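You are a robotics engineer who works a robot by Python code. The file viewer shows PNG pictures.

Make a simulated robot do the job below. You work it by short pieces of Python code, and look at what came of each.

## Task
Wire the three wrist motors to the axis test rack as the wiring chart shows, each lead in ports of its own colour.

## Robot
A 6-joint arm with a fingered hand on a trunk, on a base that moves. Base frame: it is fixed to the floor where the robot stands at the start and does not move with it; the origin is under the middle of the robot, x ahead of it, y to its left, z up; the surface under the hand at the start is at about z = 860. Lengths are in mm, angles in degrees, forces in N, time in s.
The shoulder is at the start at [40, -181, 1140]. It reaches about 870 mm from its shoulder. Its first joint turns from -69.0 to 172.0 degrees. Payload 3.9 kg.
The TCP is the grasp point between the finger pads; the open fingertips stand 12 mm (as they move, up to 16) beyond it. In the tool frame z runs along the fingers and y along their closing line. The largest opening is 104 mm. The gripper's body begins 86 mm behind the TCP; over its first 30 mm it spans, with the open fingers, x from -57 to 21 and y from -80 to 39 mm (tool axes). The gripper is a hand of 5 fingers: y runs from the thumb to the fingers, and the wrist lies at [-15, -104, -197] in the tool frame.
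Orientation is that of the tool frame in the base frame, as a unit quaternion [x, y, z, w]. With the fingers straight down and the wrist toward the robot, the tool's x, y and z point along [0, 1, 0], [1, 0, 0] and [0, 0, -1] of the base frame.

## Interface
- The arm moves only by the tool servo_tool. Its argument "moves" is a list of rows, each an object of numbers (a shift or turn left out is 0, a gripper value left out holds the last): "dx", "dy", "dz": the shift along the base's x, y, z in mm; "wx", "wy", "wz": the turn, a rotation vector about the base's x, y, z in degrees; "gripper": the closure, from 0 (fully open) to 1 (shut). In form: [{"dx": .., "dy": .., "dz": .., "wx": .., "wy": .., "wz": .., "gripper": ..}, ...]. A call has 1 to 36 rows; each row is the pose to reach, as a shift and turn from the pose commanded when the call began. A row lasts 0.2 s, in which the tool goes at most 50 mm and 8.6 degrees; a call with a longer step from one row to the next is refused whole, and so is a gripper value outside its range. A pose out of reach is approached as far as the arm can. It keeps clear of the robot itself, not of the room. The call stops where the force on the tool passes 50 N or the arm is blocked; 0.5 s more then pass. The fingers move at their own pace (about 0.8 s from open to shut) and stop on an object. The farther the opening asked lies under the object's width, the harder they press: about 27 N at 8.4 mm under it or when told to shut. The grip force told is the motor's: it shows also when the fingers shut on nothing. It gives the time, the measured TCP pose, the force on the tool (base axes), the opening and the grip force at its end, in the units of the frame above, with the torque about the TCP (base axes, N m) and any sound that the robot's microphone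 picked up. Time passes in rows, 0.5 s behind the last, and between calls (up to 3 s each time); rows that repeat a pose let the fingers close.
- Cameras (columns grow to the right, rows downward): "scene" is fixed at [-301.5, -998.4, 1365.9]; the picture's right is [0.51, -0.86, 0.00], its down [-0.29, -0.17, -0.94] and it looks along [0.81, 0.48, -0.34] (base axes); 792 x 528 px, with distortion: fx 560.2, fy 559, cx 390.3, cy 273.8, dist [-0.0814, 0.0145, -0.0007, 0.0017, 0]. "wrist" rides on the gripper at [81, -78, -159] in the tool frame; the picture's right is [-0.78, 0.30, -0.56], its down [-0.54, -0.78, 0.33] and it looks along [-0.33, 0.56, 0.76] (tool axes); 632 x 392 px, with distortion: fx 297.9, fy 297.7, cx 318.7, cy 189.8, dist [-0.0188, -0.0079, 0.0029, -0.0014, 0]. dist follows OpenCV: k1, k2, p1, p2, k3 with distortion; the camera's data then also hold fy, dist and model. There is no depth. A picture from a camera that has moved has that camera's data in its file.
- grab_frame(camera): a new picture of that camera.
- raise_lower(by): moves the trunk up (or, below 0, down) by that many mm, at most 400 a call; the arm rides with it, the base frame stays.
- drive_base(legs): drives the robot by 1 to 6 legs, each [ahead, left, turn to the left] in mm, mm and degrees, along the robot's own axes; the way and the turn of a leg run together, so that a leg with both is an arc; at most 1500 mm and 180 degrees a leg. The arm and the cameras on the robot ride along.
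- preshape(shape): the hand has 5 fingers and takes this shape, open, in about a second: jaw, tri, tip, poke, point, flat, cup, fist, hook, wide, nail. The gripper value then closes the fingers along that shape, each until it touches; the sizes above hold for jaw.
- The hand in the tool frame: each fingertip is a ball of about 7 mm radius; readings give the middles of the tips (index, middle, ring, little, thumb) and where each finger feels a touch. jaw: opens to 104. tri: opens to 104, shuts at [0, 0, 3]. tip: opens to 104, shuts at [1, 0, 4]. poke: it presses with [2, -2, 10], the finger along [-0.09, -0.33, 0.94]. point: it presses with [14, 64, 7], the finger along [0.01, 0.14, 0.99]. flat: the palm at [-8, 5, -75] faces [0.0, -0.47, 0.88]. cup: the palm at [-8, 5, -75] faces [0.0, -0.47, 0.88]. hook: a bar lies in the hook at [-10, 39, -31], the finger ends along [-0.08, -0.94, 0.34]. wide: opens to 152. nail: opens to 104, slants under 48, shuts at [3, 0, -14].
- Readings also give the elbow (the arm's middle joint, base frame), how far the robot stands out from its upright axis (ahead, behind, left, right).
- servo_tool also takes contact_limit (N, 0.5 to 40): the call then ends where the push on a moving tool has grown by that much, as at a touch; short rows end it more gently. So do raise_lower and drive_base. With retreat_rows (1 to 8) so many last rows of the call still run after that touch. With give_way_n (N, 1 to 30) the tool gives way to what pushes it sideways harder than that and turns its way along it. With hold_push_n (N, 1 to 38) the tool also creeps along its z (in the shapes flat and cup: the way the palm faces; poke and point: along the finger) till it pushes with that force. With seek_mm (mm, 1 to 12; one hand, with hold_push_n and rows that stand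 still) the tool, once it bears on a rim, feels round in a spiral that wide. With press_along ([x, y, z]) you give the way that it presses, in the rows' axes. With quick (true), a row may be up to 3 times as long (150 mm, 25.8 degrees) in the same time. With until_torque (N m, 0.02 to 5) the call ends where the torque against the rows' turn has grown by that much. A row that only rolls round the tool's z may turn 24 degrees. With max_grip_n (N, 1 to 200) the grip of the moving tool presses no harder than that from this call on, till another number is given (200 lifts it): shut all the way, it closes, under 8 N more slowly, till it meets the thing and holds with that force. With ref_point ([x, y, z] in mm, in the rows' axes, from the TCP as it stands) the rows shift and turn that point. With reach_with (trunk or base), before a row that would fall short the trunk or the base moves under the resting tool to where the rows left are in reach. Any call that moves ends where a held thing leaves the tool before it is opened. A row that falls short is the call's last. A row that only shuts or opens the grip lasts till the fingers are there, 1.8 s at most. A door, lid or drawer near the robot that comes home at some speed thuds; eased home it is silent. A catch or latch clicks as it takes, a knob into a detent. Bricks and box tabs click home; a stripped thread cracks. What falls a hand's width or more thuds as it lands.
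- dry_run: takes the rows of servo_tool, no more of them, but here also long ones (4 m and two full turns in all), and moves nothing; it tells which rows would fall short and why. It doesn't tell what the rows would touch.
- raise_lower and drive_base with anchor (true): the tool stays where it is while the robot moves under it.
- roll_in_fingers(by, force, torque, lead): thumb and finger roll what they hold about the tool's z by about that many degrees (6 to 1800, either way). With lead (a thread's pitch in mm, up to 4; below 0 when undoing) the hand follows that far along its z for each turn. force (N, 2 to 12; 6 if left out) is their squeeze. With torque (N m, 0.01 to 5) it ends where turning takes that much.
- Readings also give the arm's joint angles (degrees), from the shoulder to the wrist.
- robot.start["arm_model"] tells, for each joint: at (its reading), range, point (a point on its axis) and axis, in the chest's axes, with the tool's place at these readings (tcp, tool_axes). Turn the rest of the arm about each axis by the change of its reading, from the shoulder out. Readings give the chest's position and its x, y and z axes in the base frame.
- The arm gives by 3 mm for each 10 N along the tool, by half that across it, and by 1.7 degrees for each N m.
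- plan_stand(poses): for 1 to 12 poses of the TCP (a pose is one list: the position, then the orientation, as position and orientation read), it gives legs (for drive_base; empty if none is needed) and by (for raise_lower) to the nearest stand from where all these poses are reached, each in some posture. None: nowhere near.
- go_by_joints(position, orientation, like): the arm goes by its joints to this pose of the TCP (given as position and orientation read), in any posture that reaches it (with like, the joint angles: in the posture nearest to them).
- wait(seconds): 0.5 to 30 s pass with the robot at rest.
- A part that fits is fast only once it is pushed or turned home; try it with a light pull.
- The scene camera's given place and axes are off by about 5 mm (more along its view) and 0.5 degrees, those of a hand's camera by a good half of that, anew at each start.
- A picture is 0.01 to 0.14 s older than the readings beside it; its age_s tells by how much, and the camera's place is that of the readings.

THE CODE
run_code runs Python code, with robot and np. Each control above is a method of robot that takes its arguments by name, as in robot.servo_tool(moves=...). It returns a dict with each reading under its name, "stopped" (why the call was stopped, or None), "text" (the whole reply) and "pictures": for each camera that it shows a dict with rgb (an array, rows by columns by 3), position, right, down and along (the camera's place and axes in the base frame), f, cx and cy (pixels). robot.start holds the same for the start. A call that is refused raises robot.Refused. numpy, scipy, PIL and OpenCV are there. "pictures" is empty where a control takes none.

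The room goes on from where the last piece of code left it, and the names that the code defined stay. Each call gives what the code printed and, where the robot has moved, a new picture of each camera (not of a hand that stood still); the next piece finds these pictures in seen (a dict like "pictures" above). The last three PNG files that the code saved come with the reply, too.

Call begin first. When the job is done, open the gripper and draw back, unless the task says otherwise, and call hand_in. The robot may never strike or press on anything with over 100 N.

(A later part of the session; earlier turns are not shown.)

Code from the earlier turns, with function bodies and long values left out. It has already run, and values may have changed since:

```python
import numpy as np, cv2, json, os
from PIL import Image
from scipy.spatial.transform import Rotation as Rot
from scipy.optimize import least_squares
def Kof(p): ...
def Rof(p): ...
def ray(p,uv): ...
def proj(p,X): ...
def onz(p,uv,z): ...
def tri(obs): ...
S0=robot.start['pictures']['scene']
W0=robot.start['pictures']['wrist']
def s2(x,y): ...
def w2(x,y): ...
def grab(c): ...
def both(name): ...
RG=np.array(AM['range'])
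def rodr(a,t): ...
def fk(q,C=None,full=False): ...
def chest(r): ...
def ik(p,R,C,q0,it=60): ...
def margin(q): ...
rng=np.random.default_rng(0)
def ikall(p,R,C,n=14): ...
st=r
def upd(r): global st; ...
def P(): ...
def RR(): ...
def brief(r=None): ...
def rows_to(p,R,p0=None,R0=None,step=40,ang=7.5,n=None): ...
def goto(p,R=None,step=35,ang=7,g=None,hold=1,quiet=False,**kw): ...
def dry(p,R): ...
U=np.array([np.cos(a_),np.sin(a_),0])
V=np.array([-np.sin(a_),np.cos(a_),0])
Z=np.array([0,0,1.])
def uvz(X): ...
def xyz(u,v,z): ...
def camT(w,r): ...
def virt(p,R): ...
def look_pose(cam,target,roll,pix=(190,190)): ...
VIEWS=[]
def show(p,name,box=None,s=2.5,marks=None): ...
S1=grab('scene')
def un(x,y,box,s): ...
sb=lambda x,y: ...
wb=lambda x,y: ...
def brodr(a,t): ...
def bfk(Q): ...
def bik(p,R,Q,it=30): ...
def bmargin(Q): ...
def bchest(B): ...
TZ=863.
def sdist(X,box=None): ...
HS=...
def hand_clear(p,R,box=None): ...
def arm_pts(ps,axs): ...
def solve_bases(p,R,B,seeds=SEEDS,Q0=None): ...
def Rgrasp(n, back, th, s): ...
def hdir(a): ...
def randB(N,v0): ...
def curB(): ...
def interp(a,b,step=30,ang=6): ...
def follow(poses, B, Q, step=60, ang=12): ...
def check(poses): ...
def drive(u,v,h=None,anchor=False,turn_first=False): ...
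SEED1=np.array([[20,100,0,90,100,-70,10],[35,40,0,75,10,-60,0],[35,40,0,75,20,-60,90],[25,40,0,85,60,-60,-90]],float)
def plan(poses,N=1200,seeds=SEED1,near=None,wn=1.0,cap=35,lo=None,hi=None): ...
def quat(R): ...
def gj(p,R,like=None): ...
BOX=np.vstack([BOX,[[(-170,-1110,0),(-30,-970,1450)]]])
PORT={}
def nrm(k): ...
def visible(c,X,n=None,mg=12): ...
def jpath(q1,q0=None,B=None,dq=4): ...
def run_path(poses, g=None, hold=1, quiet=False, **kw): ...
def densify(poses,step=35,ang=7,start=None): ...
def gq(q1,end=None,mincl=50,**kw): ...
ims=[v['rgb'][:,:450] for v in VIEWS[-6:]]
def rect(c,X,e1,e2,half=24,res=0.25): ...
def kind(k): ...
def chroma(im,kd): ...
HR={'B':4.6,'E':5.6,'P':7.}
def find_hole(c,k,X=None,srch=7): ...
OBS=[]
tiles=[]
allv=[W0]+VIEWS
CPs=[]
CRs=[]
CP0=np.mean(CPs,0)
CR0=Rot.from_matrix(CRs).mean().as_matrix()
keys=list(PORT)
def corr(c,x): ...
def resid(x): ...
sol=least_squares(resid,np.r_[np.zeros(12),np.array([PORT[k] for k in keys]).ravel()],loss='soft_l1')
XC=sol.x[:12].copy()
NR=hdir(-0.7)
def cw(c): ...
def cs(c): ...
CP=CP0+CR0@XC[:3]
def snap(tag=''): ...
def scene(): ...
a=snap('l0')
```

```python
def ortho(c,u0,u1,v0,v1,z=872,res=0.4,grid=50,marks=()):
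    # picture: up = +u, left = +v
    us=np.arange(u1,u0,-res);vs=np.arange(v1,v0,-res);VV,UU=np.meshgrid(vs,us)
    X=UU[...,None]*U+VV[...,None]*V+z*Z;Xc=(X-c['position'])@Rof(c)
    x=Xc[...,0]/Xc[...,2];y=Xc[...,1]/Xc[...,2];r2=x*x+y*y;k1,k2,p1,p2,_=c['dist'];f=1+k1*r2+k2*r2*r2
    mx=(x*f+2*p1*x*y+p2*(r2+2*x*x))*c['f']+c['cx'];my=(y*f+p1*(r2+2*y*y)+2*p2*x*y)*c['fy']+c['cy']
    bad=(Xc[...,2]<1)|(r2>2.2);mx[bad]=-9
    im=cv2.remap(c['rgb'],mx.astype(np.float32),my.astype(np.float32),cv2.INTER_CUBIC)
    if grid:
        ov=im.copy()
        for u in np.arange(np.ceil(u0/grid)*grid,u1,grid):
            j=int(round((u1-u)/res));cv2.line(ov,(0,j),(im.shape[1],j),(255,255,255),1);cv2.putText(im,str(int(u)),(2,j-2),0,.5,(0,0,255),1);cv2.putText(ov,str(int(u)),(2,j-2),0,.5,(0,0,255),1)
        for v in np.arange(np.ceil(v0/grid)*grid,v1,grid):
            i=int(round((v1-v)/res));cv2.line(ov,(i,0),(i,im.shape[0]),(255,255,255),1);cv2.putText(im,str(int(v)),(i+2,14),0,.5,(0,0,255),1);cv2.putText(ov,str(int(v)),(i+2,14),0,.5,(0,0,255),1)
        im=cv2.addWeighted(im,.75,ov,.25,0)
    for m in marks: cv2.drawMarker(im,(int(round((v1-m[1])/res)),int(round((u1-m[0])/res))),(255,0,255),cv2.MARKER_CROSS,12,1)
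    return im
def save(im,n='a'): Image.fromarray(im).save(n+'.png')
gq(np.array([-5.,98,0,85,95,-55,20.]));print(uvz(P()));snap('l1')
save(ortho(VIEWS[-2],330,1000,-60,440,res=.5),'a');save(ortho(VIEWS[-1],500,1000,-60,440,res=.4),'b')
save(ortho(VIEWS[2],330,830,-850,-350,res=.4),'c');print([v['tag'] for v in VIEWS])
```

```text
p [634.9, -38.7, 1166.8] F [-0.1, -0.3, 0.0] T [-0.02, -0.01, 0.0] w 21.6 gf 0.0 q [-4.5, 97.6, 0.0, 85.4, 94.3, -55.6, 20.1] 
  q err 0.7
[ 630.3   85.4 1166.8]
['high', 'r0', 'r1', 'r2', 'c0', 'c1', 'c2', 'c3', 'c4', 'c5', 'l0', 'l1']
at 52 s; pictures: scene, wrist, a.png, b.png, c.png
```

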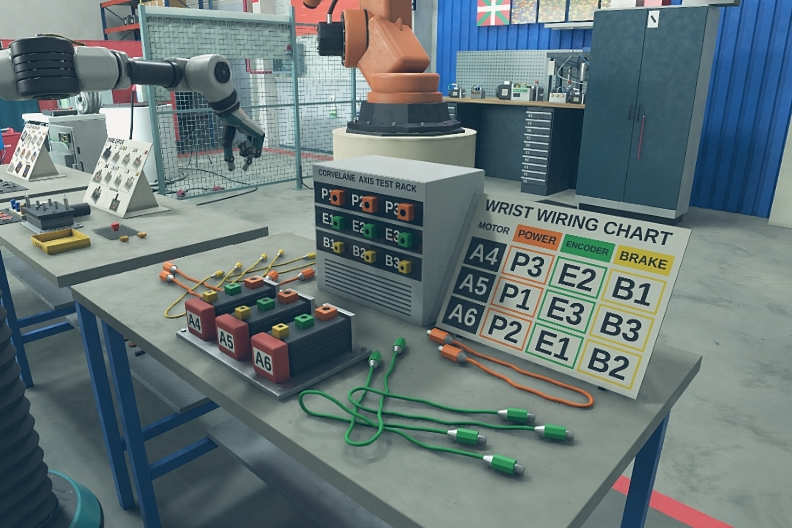

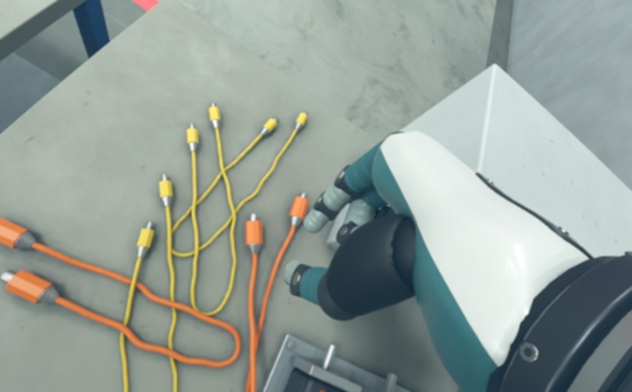

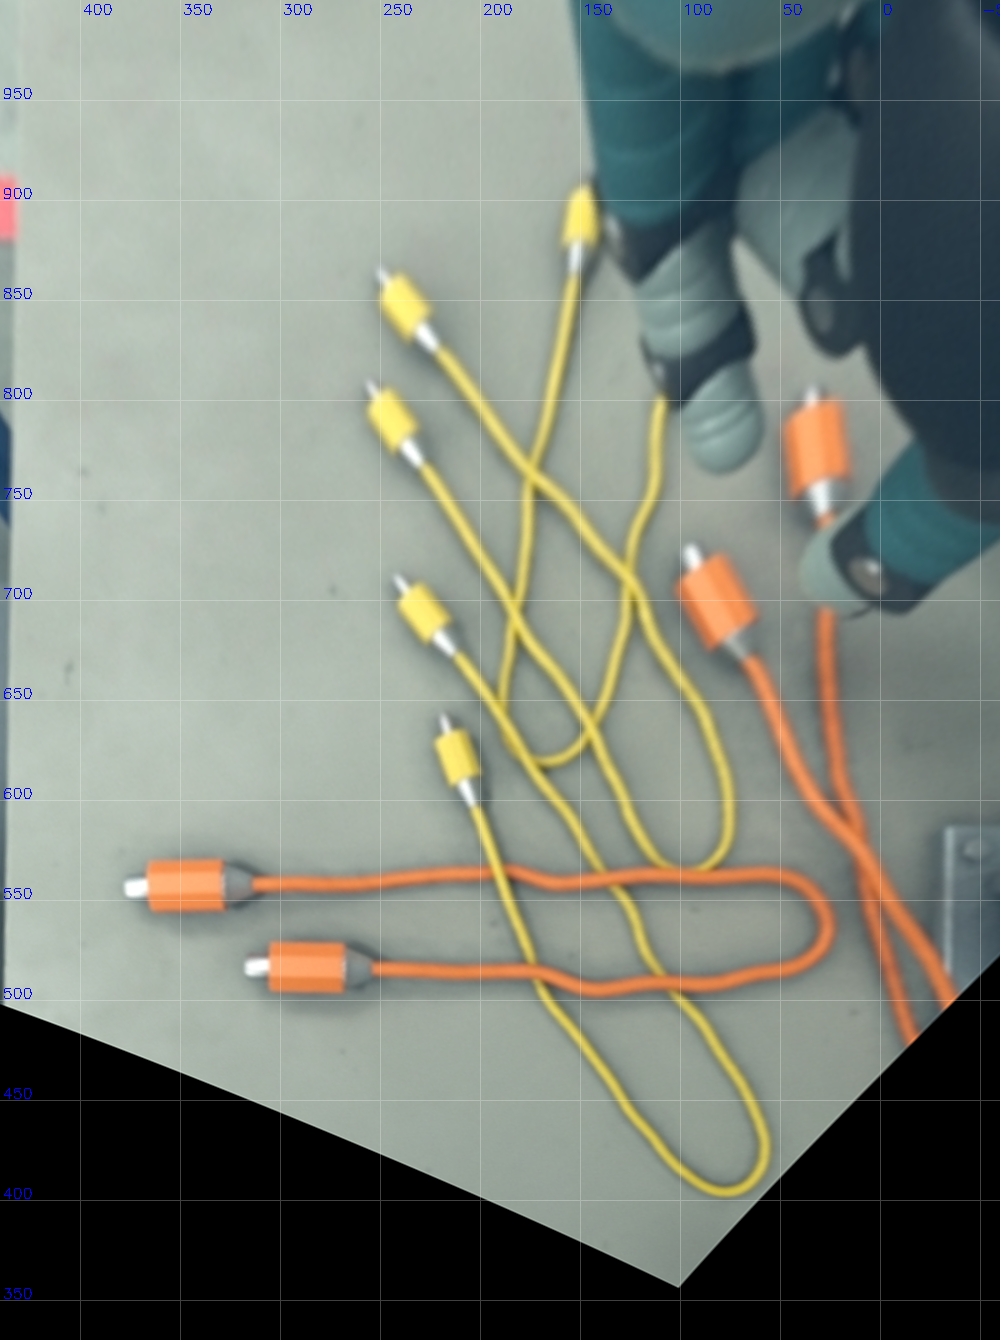

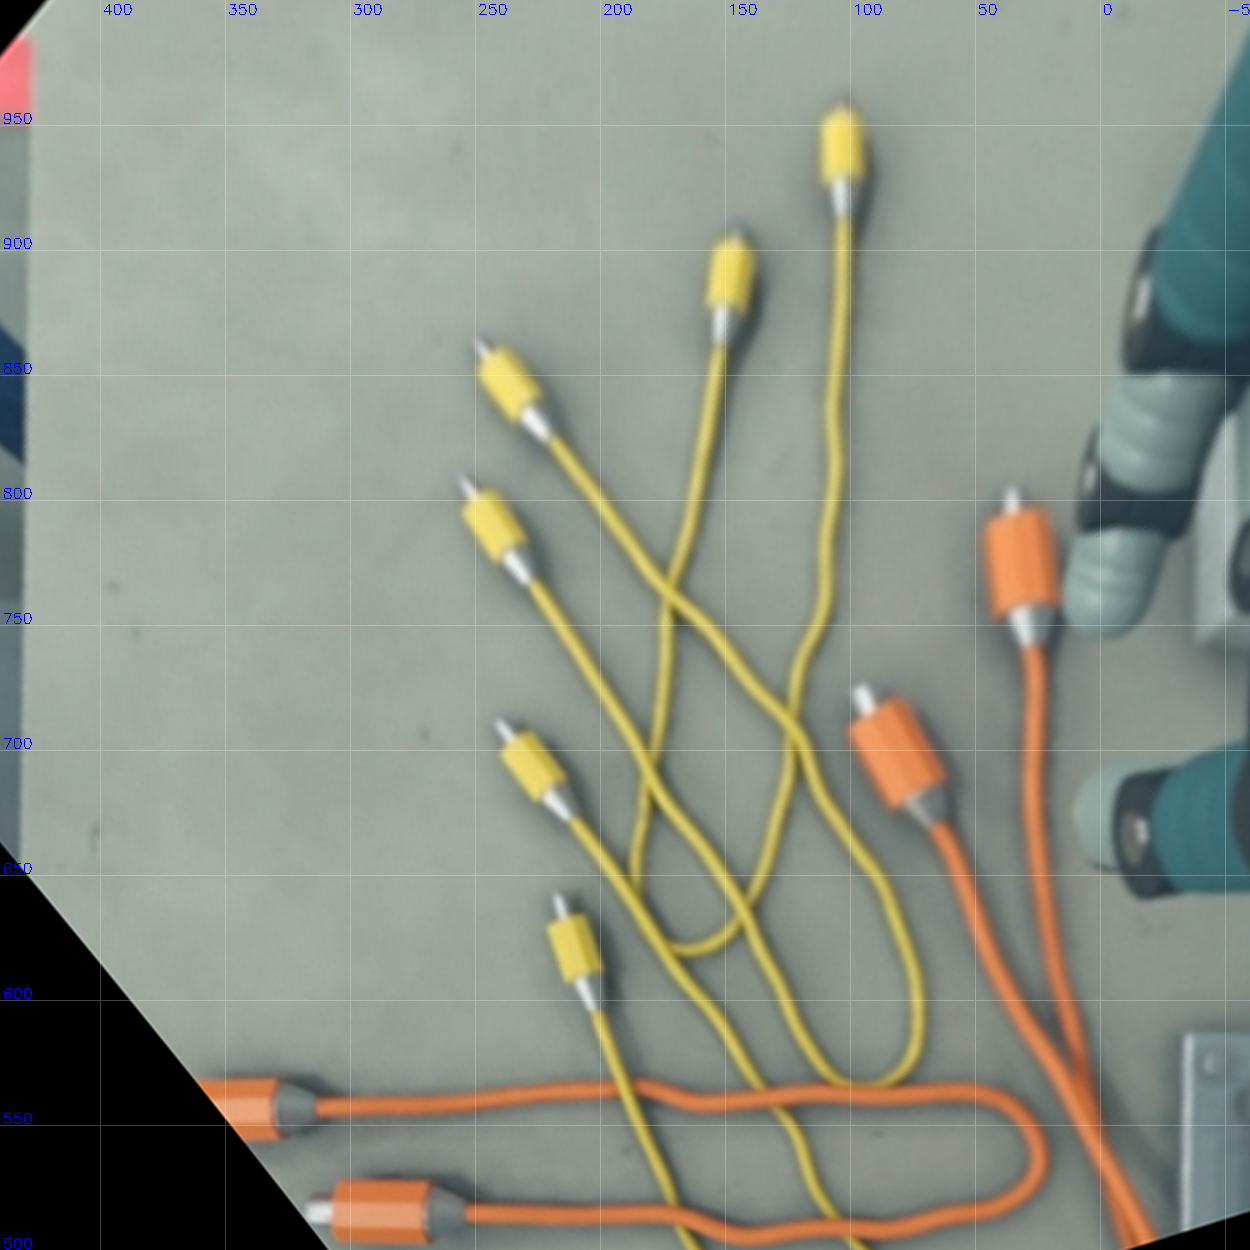

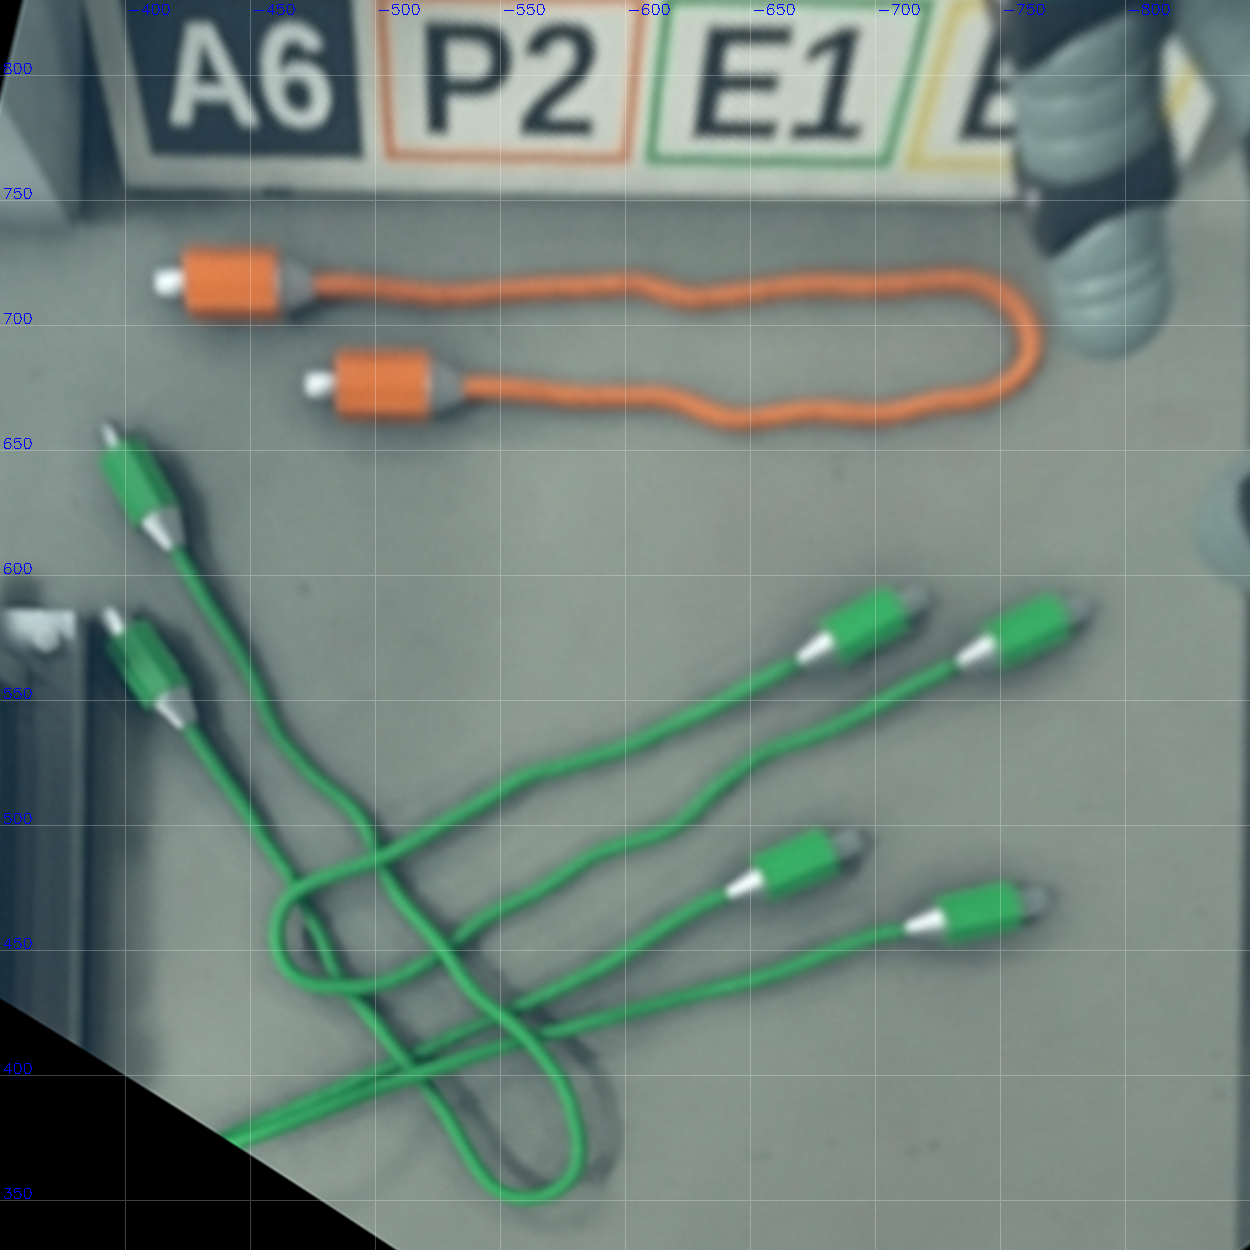

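```python
# body length, across flats, pin length, pin dia, cone length
DIM={'B':(25,16,11,6.5,14),'E':(30,19.5,12,8.5,15),'P':(37,24,13,10.5,15)}
def plug_pts(kd,c,n,side=None):
    L,W,Lp,Dp,Lc=DIM[kd]
    e1=np.cross(Z,n) if side is None else side-n*(side@n)
    e1=e1/np.linalg.norm(e1);e2=np.cross(n,e1)
    a=np.radians(22.5+45*np.arange(8));ring=np.outer(np.cos(a),e1)+np.outer(np.sin(a),e2)
    a2=np.radians(22.5*np.arange(16));r2=np.outer(np.cos(a2),e1)+np.outer(np.sin(a2),e2)
    rb=W/2/np.cos(np.pi/8)
    body=np.vstack([c+n*L/2+rb*ring,c-n*L/2+rb*ring])
    pin=np.vstack([c+n*L/2+Dp/2*r2,c+n*(L/2+Lp-2)+Dp/2*r2,c+n*(L/2+Lp)+(Dp/2-1.8)*r2])
    cone=np.vstack([c-n*L/2+W*.42*r2,c-n*(L/2+Lc)+W*.19*r2])
    return body,pin,cone
def hull(c,X): uv=proj(c,X);return uv[cv2.convexHull(uv.astype(np.float32),returnPoints=False)[:,0]]
def sdpoly(H,G):
    e=np.roll(H,-1,0)-H;nn=np.c_[e[:,1],-e[:,0]];nn/=np.linalg.norm(nn,axis=1,keepdims=True)+1e-9
    if ((H.mean(0)-H[0])@nn[0])>0: nn=-nn
    return (G@nn.T-(H*nn).sum(1)).max(1)
def zoom(c,X,half=35,size=480,plugs=(),marks=(),label=True):
    uv=proj(c,X)[0];h=int(np.ceil(half*c['f']/((X-c['position'])@c['along'])));x0,y0=int(round(uv[0]))-h,int(round(uv[1]))-h;s=size/(2*h)
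    big=np.array(Image.fromarray(c['rgb']).crop((x0,y0,x0+2*h,y0+2*h)).resize((size,size),Image.BICUBIC))
    f=lambda q:(q-[x0,y0]+.5)*s-.5
    for pl in plugs:
        for Xs in plug_pts(*pl): cv2.polylines(big,[(f(hull(c,Xs))*16).astype(np.int32)],True,(255,0,255),1,cv2.LINE_AA,4)
    for m in marks: cv2.drawMarker(big,tuple(int(round(t)) for t in f(proj(c,m)[0])),(255,0,0),cv2.MARKER_CROSS,12,1)
    c['zoom']=(x0,y0,s);return big
def zpix(c,x,y): x0,y0,s=c['zoom'];return np.array([x0+(x%c.get('zsize',100000)+.5)/s-.5,y0+(y+.5)/s-.5])
def colmap(im,kd):
    f=im.astype(np.float32);r_,g_,b_=f[...,0],f[...,1],f[...,2];m=f.max(2)+25
    if kd=='B': return np.clip((np.minimum(r_,g_)-b_-np.maximum(0,r_-g_-25)*2)/m/0.3,0,1.0)
    if kd=='E': return np.clip((g_-np.maximum(r_,b_)*.5-r_*.5)/m/0.3,0,1.0)
    return np.clip((r_-g_)/m/0.27,0,1.0)
def fit_table(kd,cams,u,v,a,z=None,freez=False):
    z=TZ+DIM[kd][1]/2 if z is None else z
    def pose(x): return xyz(x[0],x[1],x[3] if freez else z),hdir(x[2])
    x=np.array([u,v,a,z],float)
    for sg,pad in((2.5,7),(0.9,3.5)):
        data=[]
        for c in cams:
            H=hull(c,plug_pts(kd,*pose(x))[0]);lo=np.maximum(H.min(0)-10,0).astype(int);hi=np.minimum(H.max(0)+10,np.array(c['rgb'].shape[1::-1])-1).astype(int)
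            G=np.stack(np.meshgrid(np.arange(lo[0],hi[0]),np.arange(lo[1],hi[1])),-1).reshape(-1,2);G=G[sdpoly(H,G)<pad]
            m=colmap(c['rgb'],kd);m=cv2.GaussianBlur(m,(0,0),sg) if sg>1 else m;data.append((c,G,m[G[:,1],G[:,0]]))
        def res(x): return np.concatenate([1/(1+np.exp(np.clip((sdpoly(hull(c,plug_pts(kd,*pose(x))[0]),G)-.3)/sg*1.7,-30,30)))-m for c,G,m in data]+[[(x[3]-z)*.02,(x[2]-a)*.05]])
        x=least_squares(res,x,diff_step=None,x_scale=[1,1,3,1],loss='soft_l1',f_scale=.3).x
    return x,pose(x)
cams=[VIEWS[-2],VIEWS[-1],cs(S1)];tl=[]
for kd,u,v,a in(('B',847,237,35),('B',790,243,33),('B',621,210,17),('P',700,82,28)):
    x,ps_=fit_table(kd,cams,u,v,a,freez=True);print(kd,x)
    tl.append(np.vstack([zoom(c,ps_[0],35,300,[(kd,*ps_)]) for c in cams]))
save(np.hstack(tl))
for kd,u,v,a in(('E',581,-696,-65),('E',484,-668,-68),('P',676,-503,90)):
    print(kd,fit_table(kd,[VIEWS[2],VIEWS[3],cs(S1)],u,v,a,freez=True)[0])
```

```text
B [847.5 237.5  37.  871. ]
B [791.1 243.7  36.1 870.7]
B [621.4 210.8  19.9 871.6]
P [697.9  82.8  30.3 875. ]
E [ 578.1 -696.3  -64.7  872.9]
E [ 482.9 -669.3  -65.7  872.8]
P [ 674.4 -503.6   90.2  874.6]
at 52 s; pictures: a.png
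```

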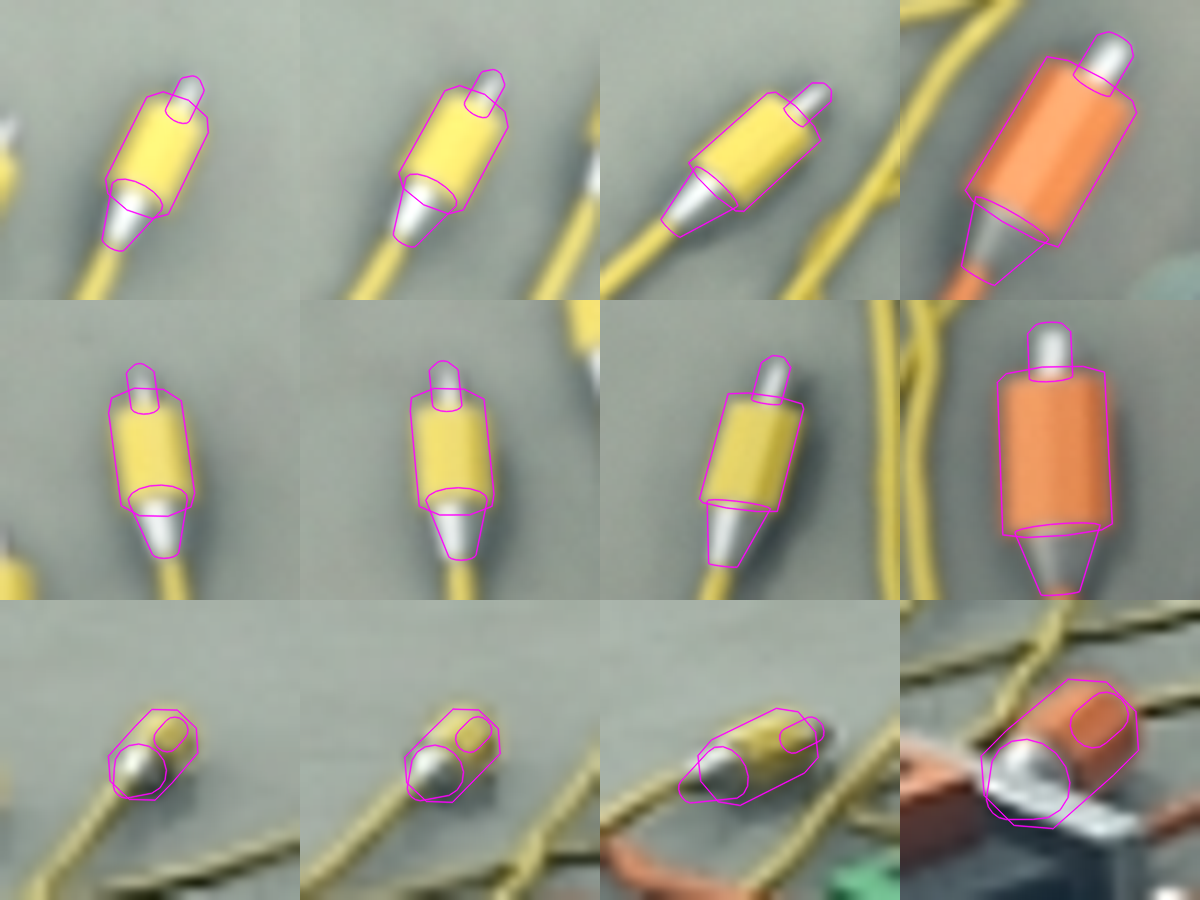

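```python
def softin(c,Xs,G,sg,off=.3): return 1/(1+np.exp(np.clip((sdpoly(hull(c,Xs),G)-off)/sg*1.7,-30,30)))
def body_mask(c,kd,cc,n,G,sg,side=None):
    b,pin,cone=plug_pts(kd,cc,n,side);m=softin(c,b,G,sg);a=(c['position']-cc)@n
    if a<-DIM[kd][0]/2: m=m*(1-softin(c,cone,G,sg,-.3))
    if a>DIM[kd][0]/2: m=m*(1-softin(c,pin,G,sg,-.3))
    return m
def fit_table(kd,cams,u,v,a,z=None,freez=False):
    z=TZ+DIM[kd][1]/2 if z is None else z
    def pose(x): return xyz(x[0],x[1],x[3] if freez else z),hdir(x[2])
    x=np.array([u,v,a,z],float)
    for sg,pad in((2.5,7),(0.9,3.5)):
        data=[]
        for c in cams:
            H=hull(c,plug_pts(kd,*pose(x))[0]);lo=np.maximum(H.min(0)-10,0).astype(int);hi=np.minimum(H.max(0)+10,np.array(c['rgb'].shape[1::-1])-1).astype(int)
            G=np.stack(np.meshgrid(np.arange(lo[0],hi[0]),np.arange(lo[1],hi[1])),-1).reshape(-1,2);G=G[sdpoly(H,G)<pad]
            m=colmap(c['rgb'],kd);m=cv2.GaussianBlur(m,(0,0),sg) if sg>1 else m;data.append((c,G,m[G[:,1],G[:,0]]))
        x0=x.copy()
        def res(d): x=x0+d;return np.concatenate([body_mask(c,kd,*pose(x),G,sg)-m for c,G,m in data]+[[(x[3]-z)*.02,(x[2]-a)*.05]])
        x=x0+least_squares(res,np.zeros(4),x_scale=[1,1,3,1],loss='soft_l1',f_scale=.3).x
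    return x,pose(x)
for kd,u,v,a in(('B',847,237,35),('B',790,243,33),('B',621,210,17)):
    print(fit_table(kd,cams,u,v,a,freez=True)[0])
PINCH=np.array([0.7,0,4.])
def tcp_for(c,R,off=PINCH): return (c-R@off,R)
TH=55
Rp=Rgrasp(hdir(36),Z,TH,1);cp_=xyz(847,237.5,871);Ri=Rgrasp(NR,Z,TH,1)
pk=[tcp_for(cp_+100*Z,Rp),tcp_for(cp_,Rp),tcp_for(cp_+100*Z,Rp)]
mid=[tcp_for(xyz(660,60,1020),Ri)]
ins=[tcp_for(PORT['B2']-NR*70+20*Z,Ri),tcp_for(PORT['B2']-NR*12,Ri)]
print([np.round(hand_clear(*x)) for x in pk+mid+ins])
for ps_ in(pk+mid+ins,pk+mid,mid+ins): plan(ps_,wn=0.3)
```

```text
[845.2 235.9  37.6 871.5]
[789.  242.3  34.9 871.1]
[620.7 210.6  19.5 871.9]
[array([114.,  12.]), array([14., 12.]), array([114.,  12.]), array([108.,   4.]), array([70.,  4.]), array([12.,  4.])]
stand [ 15.  407.7  14.7  85.3] score 15.0 q0 [ 60.3   8.9   0.   42.  -17.5 -55.9  79.2] q1 [ 58.1  46.5   0.   29.4  -3.1 -51.9  87. ]
stand [ 15.  630.2  11.9 -18. ] score 24.5 q0 [ 77.6  28.1   0.   37.6   5.4 -60.5  55.2] q1 [ 45.1  56.6   0.   81.8  12.7 -90.4  94.6]
stand [ 15.  321.7  12.9 192.9] score 29.1 q0 [ 28.    6.1   0.   81.8 -37.7 -85.8 108.5] q1 [ 43.9  34.9   0.   34.9 -13.2 -49.5 103.4]
at 52 s; pictures: none, as the robot has not moved
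```

```python
import itertools
def bclear(Bs,Qs):
    cp,cR=bchest(Bs);t,R,ps,axs=bfk(Qs);ap,rad=arm_pts(ps,axs);hl=t[:,None]+np.einsum('nij,kj->nki',R,np.vstack([HS[:,:3],[[0,0,4]]]))
    X=np.concatenate([ap,hl],1);r=np.r_[rad,HS[:,3],20]
    body=(np.linalg.norm(np.maximum(np.abs(X[:,1:]-np.array([0,0,-200]))-np.array([90,110,400]),0),axis=-1)-r[1:]).min()
    return min((sdist(np.einsum('nij,nkj->nki',cR,X)+cp[:,None],np.vstack([BOX,SOFT]))-r).min(),body*5)
SOFT=np.array([[(330,560,TZ),(1020,1500,1150)]],float)
def seq_clear(seq,B,q):
    B=B.copy();cl=999;s=np.linspace(0,1,12)[:,None]
    for kind_,val in seq:
        B1=B.copy();q1=q
        if kind_=='J':q1=val
        elif kind_=='D':B1[:2]=val
        elif kind_=='H':B1[2]=val
        else:B1[3]=val
        cl=min(cl,bclear(B+(B1-B)*s,q+(q1-q)*s));B,q=B1,q1
    return cl
def repose(B1,end,q1=None,mincl=45,dry_=False,seeds=SEED1):
    B0=curB();q0=np.array(st['joint angles'],float);B1=np.array(B1,float)
    s,Q=solve_bases(*end,B1[None],seeds,Q0=None if q1 is None else np.array([q1],float));q1=Q[0];assert s[0]>3,s
    parts=[('J',q1)]
    if np.abs(B1[:2]-B0[:2]).max()>8:parts.append(('D',B1[:2]))
    if abs(B1[2]-B0[2])>1.5:parts.append(('H',B1[2]))
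    if abs(B1[3]-B0[3])>10:parts.append(('T',B1[3]))
    lim=min(bclear(B0[None],q0[None]),bclear(B1[None],q1[None]),110)-3
    best=max(((seq_clear(s,B0,q0),i,s) for i,s in enumerate(itertools.permutations(parts))),key=lambda x:(round(min(x[0],lim)),-x[1]))
    if best[0]<lim:
        for k in range(120):
            qm=np.clip((q0+q1)/2+rng.normal(size=7)*np.array([25,15,0,20,10,15,5]),RG[:,0]+10,RG[:,1]-10);qm[2]=0
            rest=parts[1:];s=[('J',qm)]+[rest[i] for i in rng.permutation(len(rest))]+[('J',q1)];c=seq_clear(s,B0,q0)
            if c>best[0]:best=(c,0,s)
            if c>=lim:break
    print('repose clear',round(best[0]),[k for k,v in best[2]]);assert best[0]>mincl
    if dry_:return
    for i,(k,val) in enumerate(best[2]):
        if k=='J': assert gq(val,mincl=mincl-25,quiet=True)
        elif k=='T': upd(robot.raise_lower(by=float(val-curB()[3])))
        else:
            b=curB();drive(*(val if k=='D' else (min(b[0],20),b[1])),None if k=='D' else val,quiet=True)
        assert not st['stopped'],st['stopped']
    assert np.linalg.norm(P()-end[0])<60,P()-end[0]
    goto(*end,hold=2);print('base',curB())
def drive(u,v,h=None,anchor=False,turn_first=False,quiet=False):
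    b=curB();h=b[2] if h is None else h
    assert u<=22
    d=xyz(u-b[0],v-b[1],0);hh=np.radians((h if turn_first else b[2])-11.2)
    tr=[float(d[0]*np.cos(hh)+d[1]*np.sin(hh)),float(-d[0]*np.sin(hh)+d[1]*np.cos(hh)),0.];tu=[0.,0.,float(h-b[2])]
    legs=[l for l in ([tu,tr] if turn_first else [tr,tu]) if np.abs(l).max()>1]
    if legs:
        upd(robot.drive_base(legs=legs,**({'anchor':True} if anchor else {})))
        if not quiet or st['stopped']:brief()
    if not quiet:print('base',curB())
B,Q,sc=plan(pk+mid+ins,wn=0.05,N=2500)
repose(B,pk[0],Q)
a=snap();x,ps_=fit_table('B',[a],845,236,37);print(x,fit_table('B',[a]+cams,845,236,37,freez=True)[0]);save(zoom(a,ps_[0],50,500,[('B',*ps_)]))
```

```text
stand [ 15.  392.9  10.7  60.2] score 14.5 q0 [ 65.7   3.1   0.   39.3 -20.8 -57.1  79. ] q1 [ 61.2  41.7   0.   35.7  -5.9 -58.   86. ]
repose clear 88 ['J', 'H', 'D', 'T', 'J']
  q err 0.4
  q err 1.0
p [873.4, 68.9, 974.1] F [-0.32, -0.28, 0.05] T [-0.04, -0.02, -0.03] w 21.6 gf 0.1 q [63.3, 3.2, 0.0, 44.8, -20.0, -60.0, 77.8] 
base [ 16.6 399.5  11.1  59.2]
[847.1 234.5  49.6 871. ] [891.  246.5  67.9 806.5]
at 71 s; pictures: scene, wrist, a.png
```

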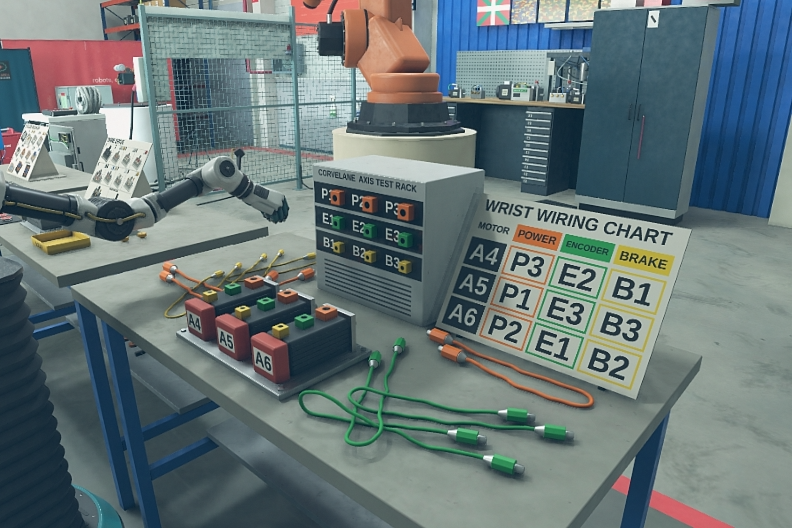

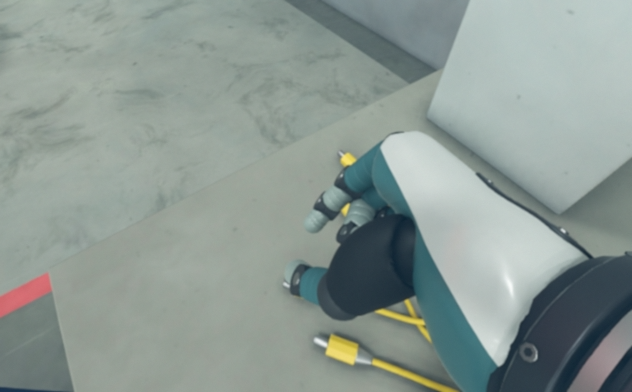

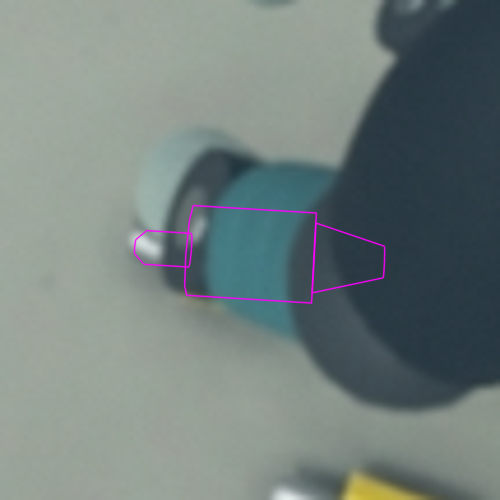

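```python
LOS=(PINCH-CP)/np.linalg.norm(PINCH-CP)
cp_=xyz(845.2,235.9,871);Rp=Rgrasp(hdir(37.5),Z,TH,1)
def hover(c,R,d=45): return tcp_for(c-d*(R@LOS),R)
goto(*hover(cp_,Rp),g=0.55,hold=2)
a=snap();x,ps_=fit_table('B',[a],845,236,37);print(x,fit_table('B',[a]+cams,845,236,37,freez=True)[0]);s_=scene()
save(np.hstack([zoom(a,ps_[0],50,500,[('B',*ps_)]),zoom(s_,ps_[0]+40*Z,130,500,[('B',*ps_)])]));print(st['fingertips'])
```

```text
p [858.3, 79.5, 914.3] F [0.28, 0.21, -0.21] T [-0.01, 0.05, 0.03] w 44.9 gf 0.1 q [55.8, 2.5, 0.0, 47.9, -21.2, -55.7, 79.3] 
[845.1 238.   37.8 871. ] [846.1 237.3  37.9 868.9]
[[-0.2, 30.7, 4.3], [-9.3, -3.9, -47.4], [-25.7, -6.6, -54.6], [-37.3, -8.4, -62.1], [0.2, -31.5, 2.8]]
at 73 s; pictures: scene, wrist, a.png
```

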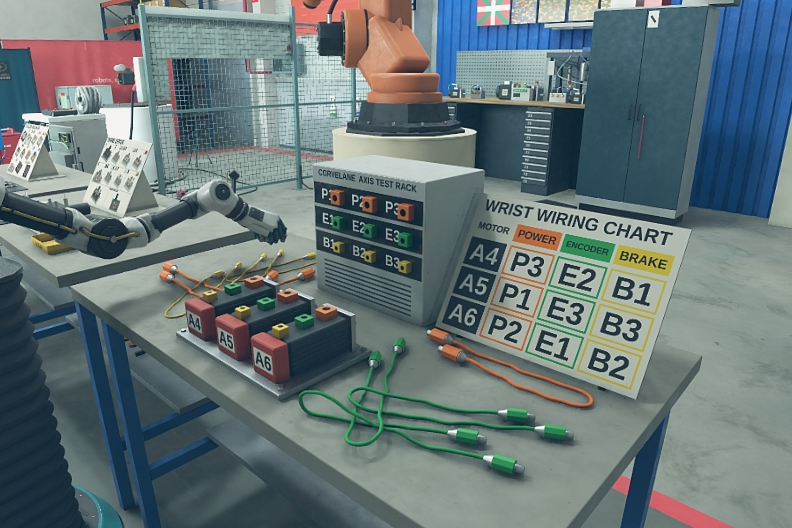

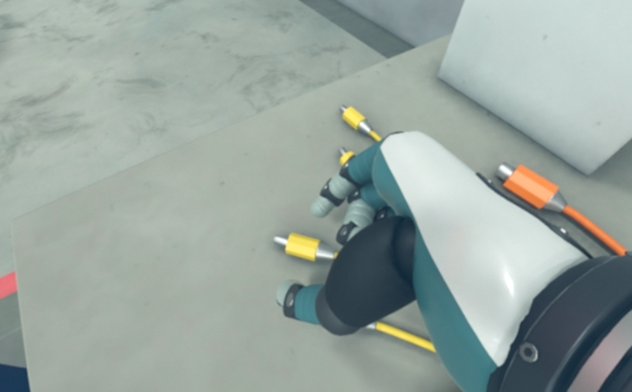

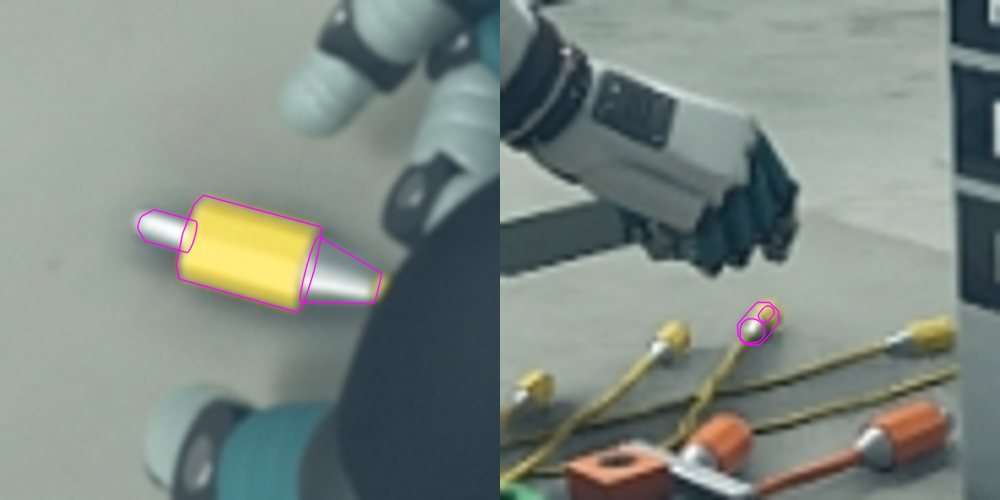

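```python
DIM['B']=(25,16,12,6.5,13.5)
cp_=xyz(845.3,237.8,871);Rp=Rgrasp(hdir(37.8),Z,TH,1)
goto(*tcp_for(cp_+22*Z,Rp),g=0.65,quiet=True)
goto(*tcp_for(cp_+8*Z,Rp),quiet=True,hold=2)
def tips(): return P()+np.array(st['fingertips'])@RR().T
print(uvz(tips()))
r=upd(robot.servo_tool(moves=[{'dz':-1.2*(i+1)} for i in range(12)],contact_limit=2.5));brief();print(uvz(tips()))
upd(robot.wait(seconds=0.6));brief();print(uvz(tips()))
a=snap();x,ps_=fit_table('B',[a],845,236,37);print(x);save(zoom(a,ps_[0],40,500,[('B',*ps_)],marks=list(tips()[[0,4]])))
```

```text
[[859.6 217.  877.6]
 [812.8 217.5 914.2]
 [796.9 209.6 912.2]
 [786.8 202.5 910.8]
 [827.1 258.3 877.8]]
p [872.6, 67.0, 872.5] F [0.3, 0.0, 2.7] T [0.05, 0.02, 0.01] w 36.3 gf 0.0 q [60.6, 3.6, 0.0, 30.3, -23.4, -43.4, 83.6] STOP:stopped in row 11: the force on the tool changed by as much as was asked; the commanded pose now lies on the row's line, as far along as the tool got
   > touch: [-, -, -, -, [-5.0, -28.0, 11.9]]
   > stopped in row 11: the force on the tool changed by as much as was asked; the commanded pose now lies on the row's line, as far along as the tool got
[[859.9 216.4 869.3]
 [813.2 216.9 906. ]
 [797.2 208.9 904. ]
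 [787.1 201.8 902.5]
 [827.7 257.2 870.6]]
p [872.7, 66.9, 872.3] F [-0.18, -0.69, 2.13] T [0.03, 0.03, 0.0] w 36.7 gf 0.0 q [60.6, 3.6, 0.0, 30.1, -23.3, -43.4, 83.6] 
   > touch: [-, -, -, -, [-5.1, -28.6, 12.0]]
[[860.  216.3 869.1]
 [813.4 216.8 905.9]
 [797.4 208.9 903.9]
 [787.3 201.8 902.5]
 [827.9 257.1 870.5]]
[844.8 237.   38.  871. ]
at 78 s; pictures: scene, wrist, a.png
```

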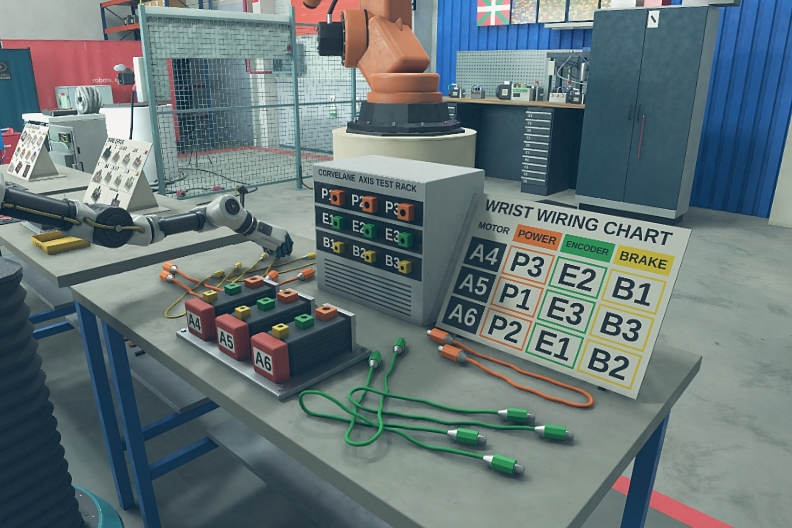

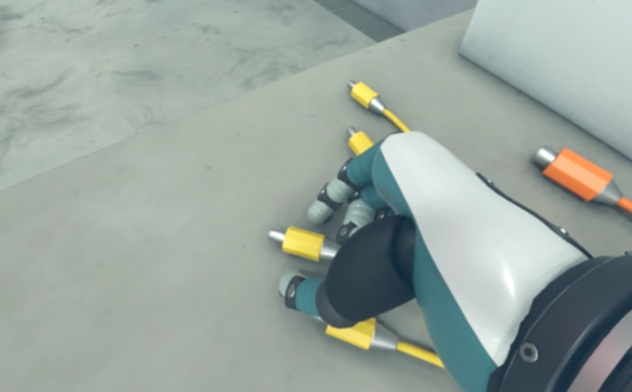

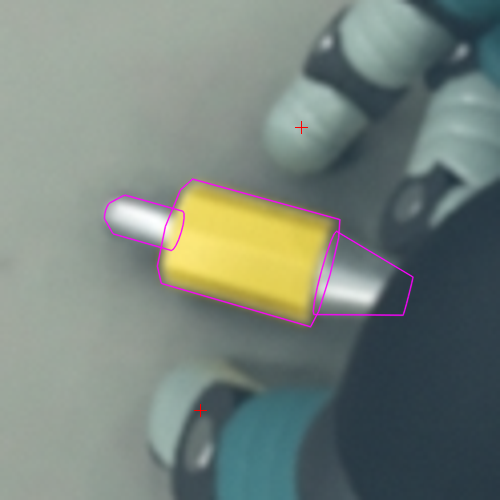

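```python
TZ=860.5
upd(robot.servo_tool(moves=[{'dz':0.4,'gripper':0.72},{'dz':0.4,'gripper':0.78},{'dz':0.4,'gripper':0.82},{'dz':0.4,'gripper':0.86},{'dz':0.4,'gripper':1},{'dz':0.4,'gripper':1}]));brief();print(st['fingertips'])
a=snap();x,ps_=fit_table('B',[a],845,236,37);print(x);t1=zoom(a,ps_[0],40,500,[('B',*ps_)],marks=list(tips()[[0,4]]))
ct=RR().T@(ps_[0]-P());nt=RR().T@ps_[1];print(ct,nt*100)
goto(P()+30*Z,step=8,hold=2);print(st['fingertips'])
a=snap();t2=zoom(a,P()+RR()@ct,40,500,[('B',P()+RR()@ct,RR()@nt)],marks=list(tips()[[0,4]]))
s_=scene();save(np.hstack([t1,t2,zoom(s_,P(),100,500,[('B',P()+RR()@ct,RR()@nt)])]))
```

```text
p [873.1, 67.3, 876.8] F [-0.7, 0.11, 6.77] T [0.01, 0.02, 0.06] w 16.3 gf 5.2 q [60.8, 3.7, 0.0, 30.4, -23.4, -43.3, 83.6] 
   > touch: [[-1.0, 7.7, 4.9], -, -, -, [1.1, -5.2, 5.1]]
[[1.6, 10.4, 2.1], [-9.1, -4.4, -52.2], [-24.9, -6.1, -59.0], [-36.9, -8.0, -64.9], [1.8, -8.0, 2.4]]
[847.5 236.3  52.6 868.5]
[-1.8  2.   8.9] [ 79.  -25.6  55.7]
p [872.3, 67.0, 889.7] F [0.0, -0.6, 0.3] T [0.04, 0.0, -0.01] w 0.5 gf 0.1 q [59.9, 3.6, 0.0, 34.9, -21.9, -47.0, 81.6] STOP:stopped in row 4: the held thing left the tool; the commanded pose is now the measured one
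   > stopped in row 4: the held thing left the tool; the commanded pose is now the measured one
[[1.2, 7.8, 4.5], [-9.0, -4.4, -47.1], [-24.9, -7.5, -55.4], [-36.5, -8.0, -62.0], [-0.4, -7.2, 2.3]]
at 81 s; pictures: scene, wrist, a.png
```

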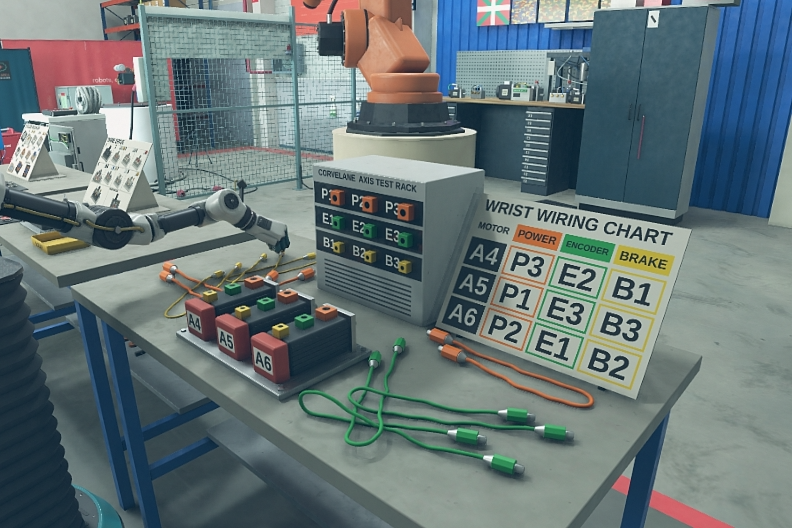

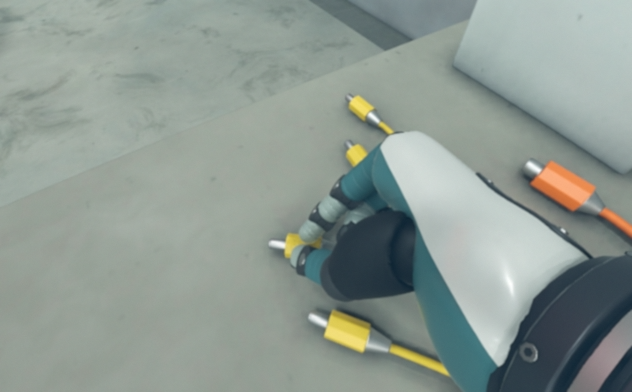

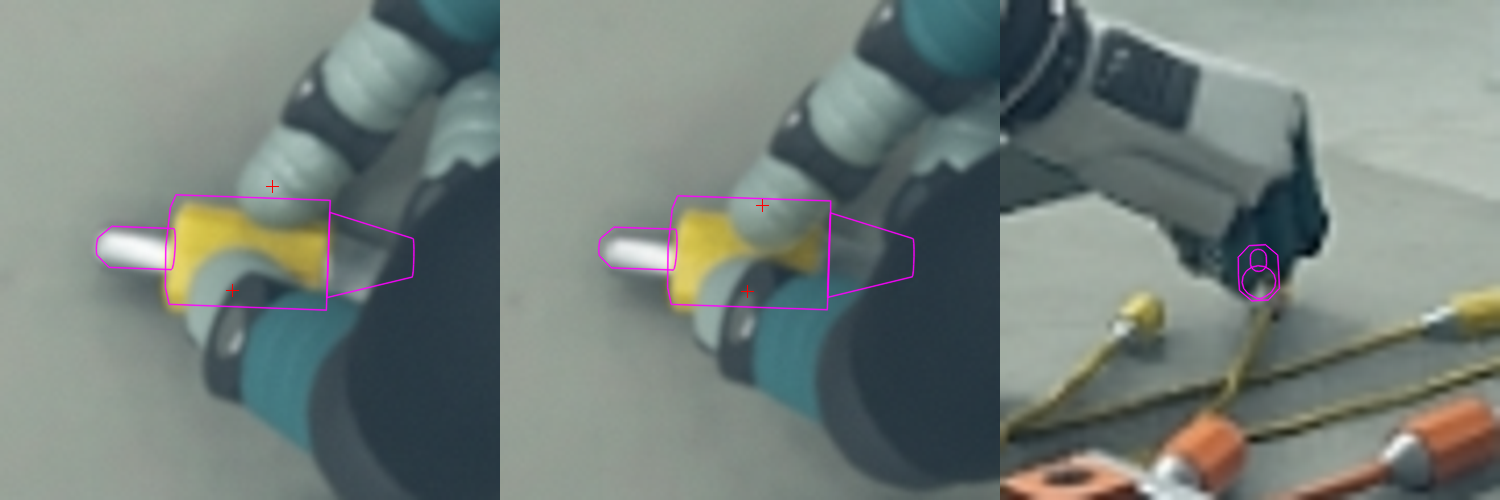

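```python
goto(P()+50*Z,g=0.6,quiet=True)
upd(robot.preshape(shape='nail'));print(st['fingertips'],st['grip_width'])
tl=[]
for g in(0.55,0.7,0.82):
    upd(robot.servo_tool(moves=[{'gripper':g}]*2));print(g,st['fingertips'],st['grip_width'])
    a=snap();tl.append(np.vstack([zoom(a,P()-10*RR()[:,2],50,400,marks=list(tips()[[0,4]])),zoom(scene(),P(),70,400,marks=list(tips()[[0,4]]))]))
save(np.hstack(tl))
```

```text
[[-0.2, 57.3, 3.8], [-9.0, -4.4, -47.1], [-24.9, -7.5, -55.4], [-36.5, -8.0, -62.0], [-0.7, -59.2, 1.9]] 96.9
0.55 [[1.1, 30.8, -13.9], [-9.0, -4.4, -47.1], [-24.9, -7.5, -55.4], [-36.5, -8.0, -62.0], [1.2, -30.6, -14.9]] 47.2
0.7 [[2.2, 23.3, -14.3], [-9.0, -4.4, -47.1], [-25.0, -7.3, -55.2], [-36.5, -8.0, -62.0], [1.1, -22.7, -15.8]] 31.0
0.82 [[3.0, 17.0, -13.8], [-9.0, -4.4, -47.1], [-25.0, -7.3, -55.2], [-36.5, -8.0, -62.0], [1.9, -16.9, -15.8]] 19.9
at 87 s; pictures: scene, wrist, a.png
```

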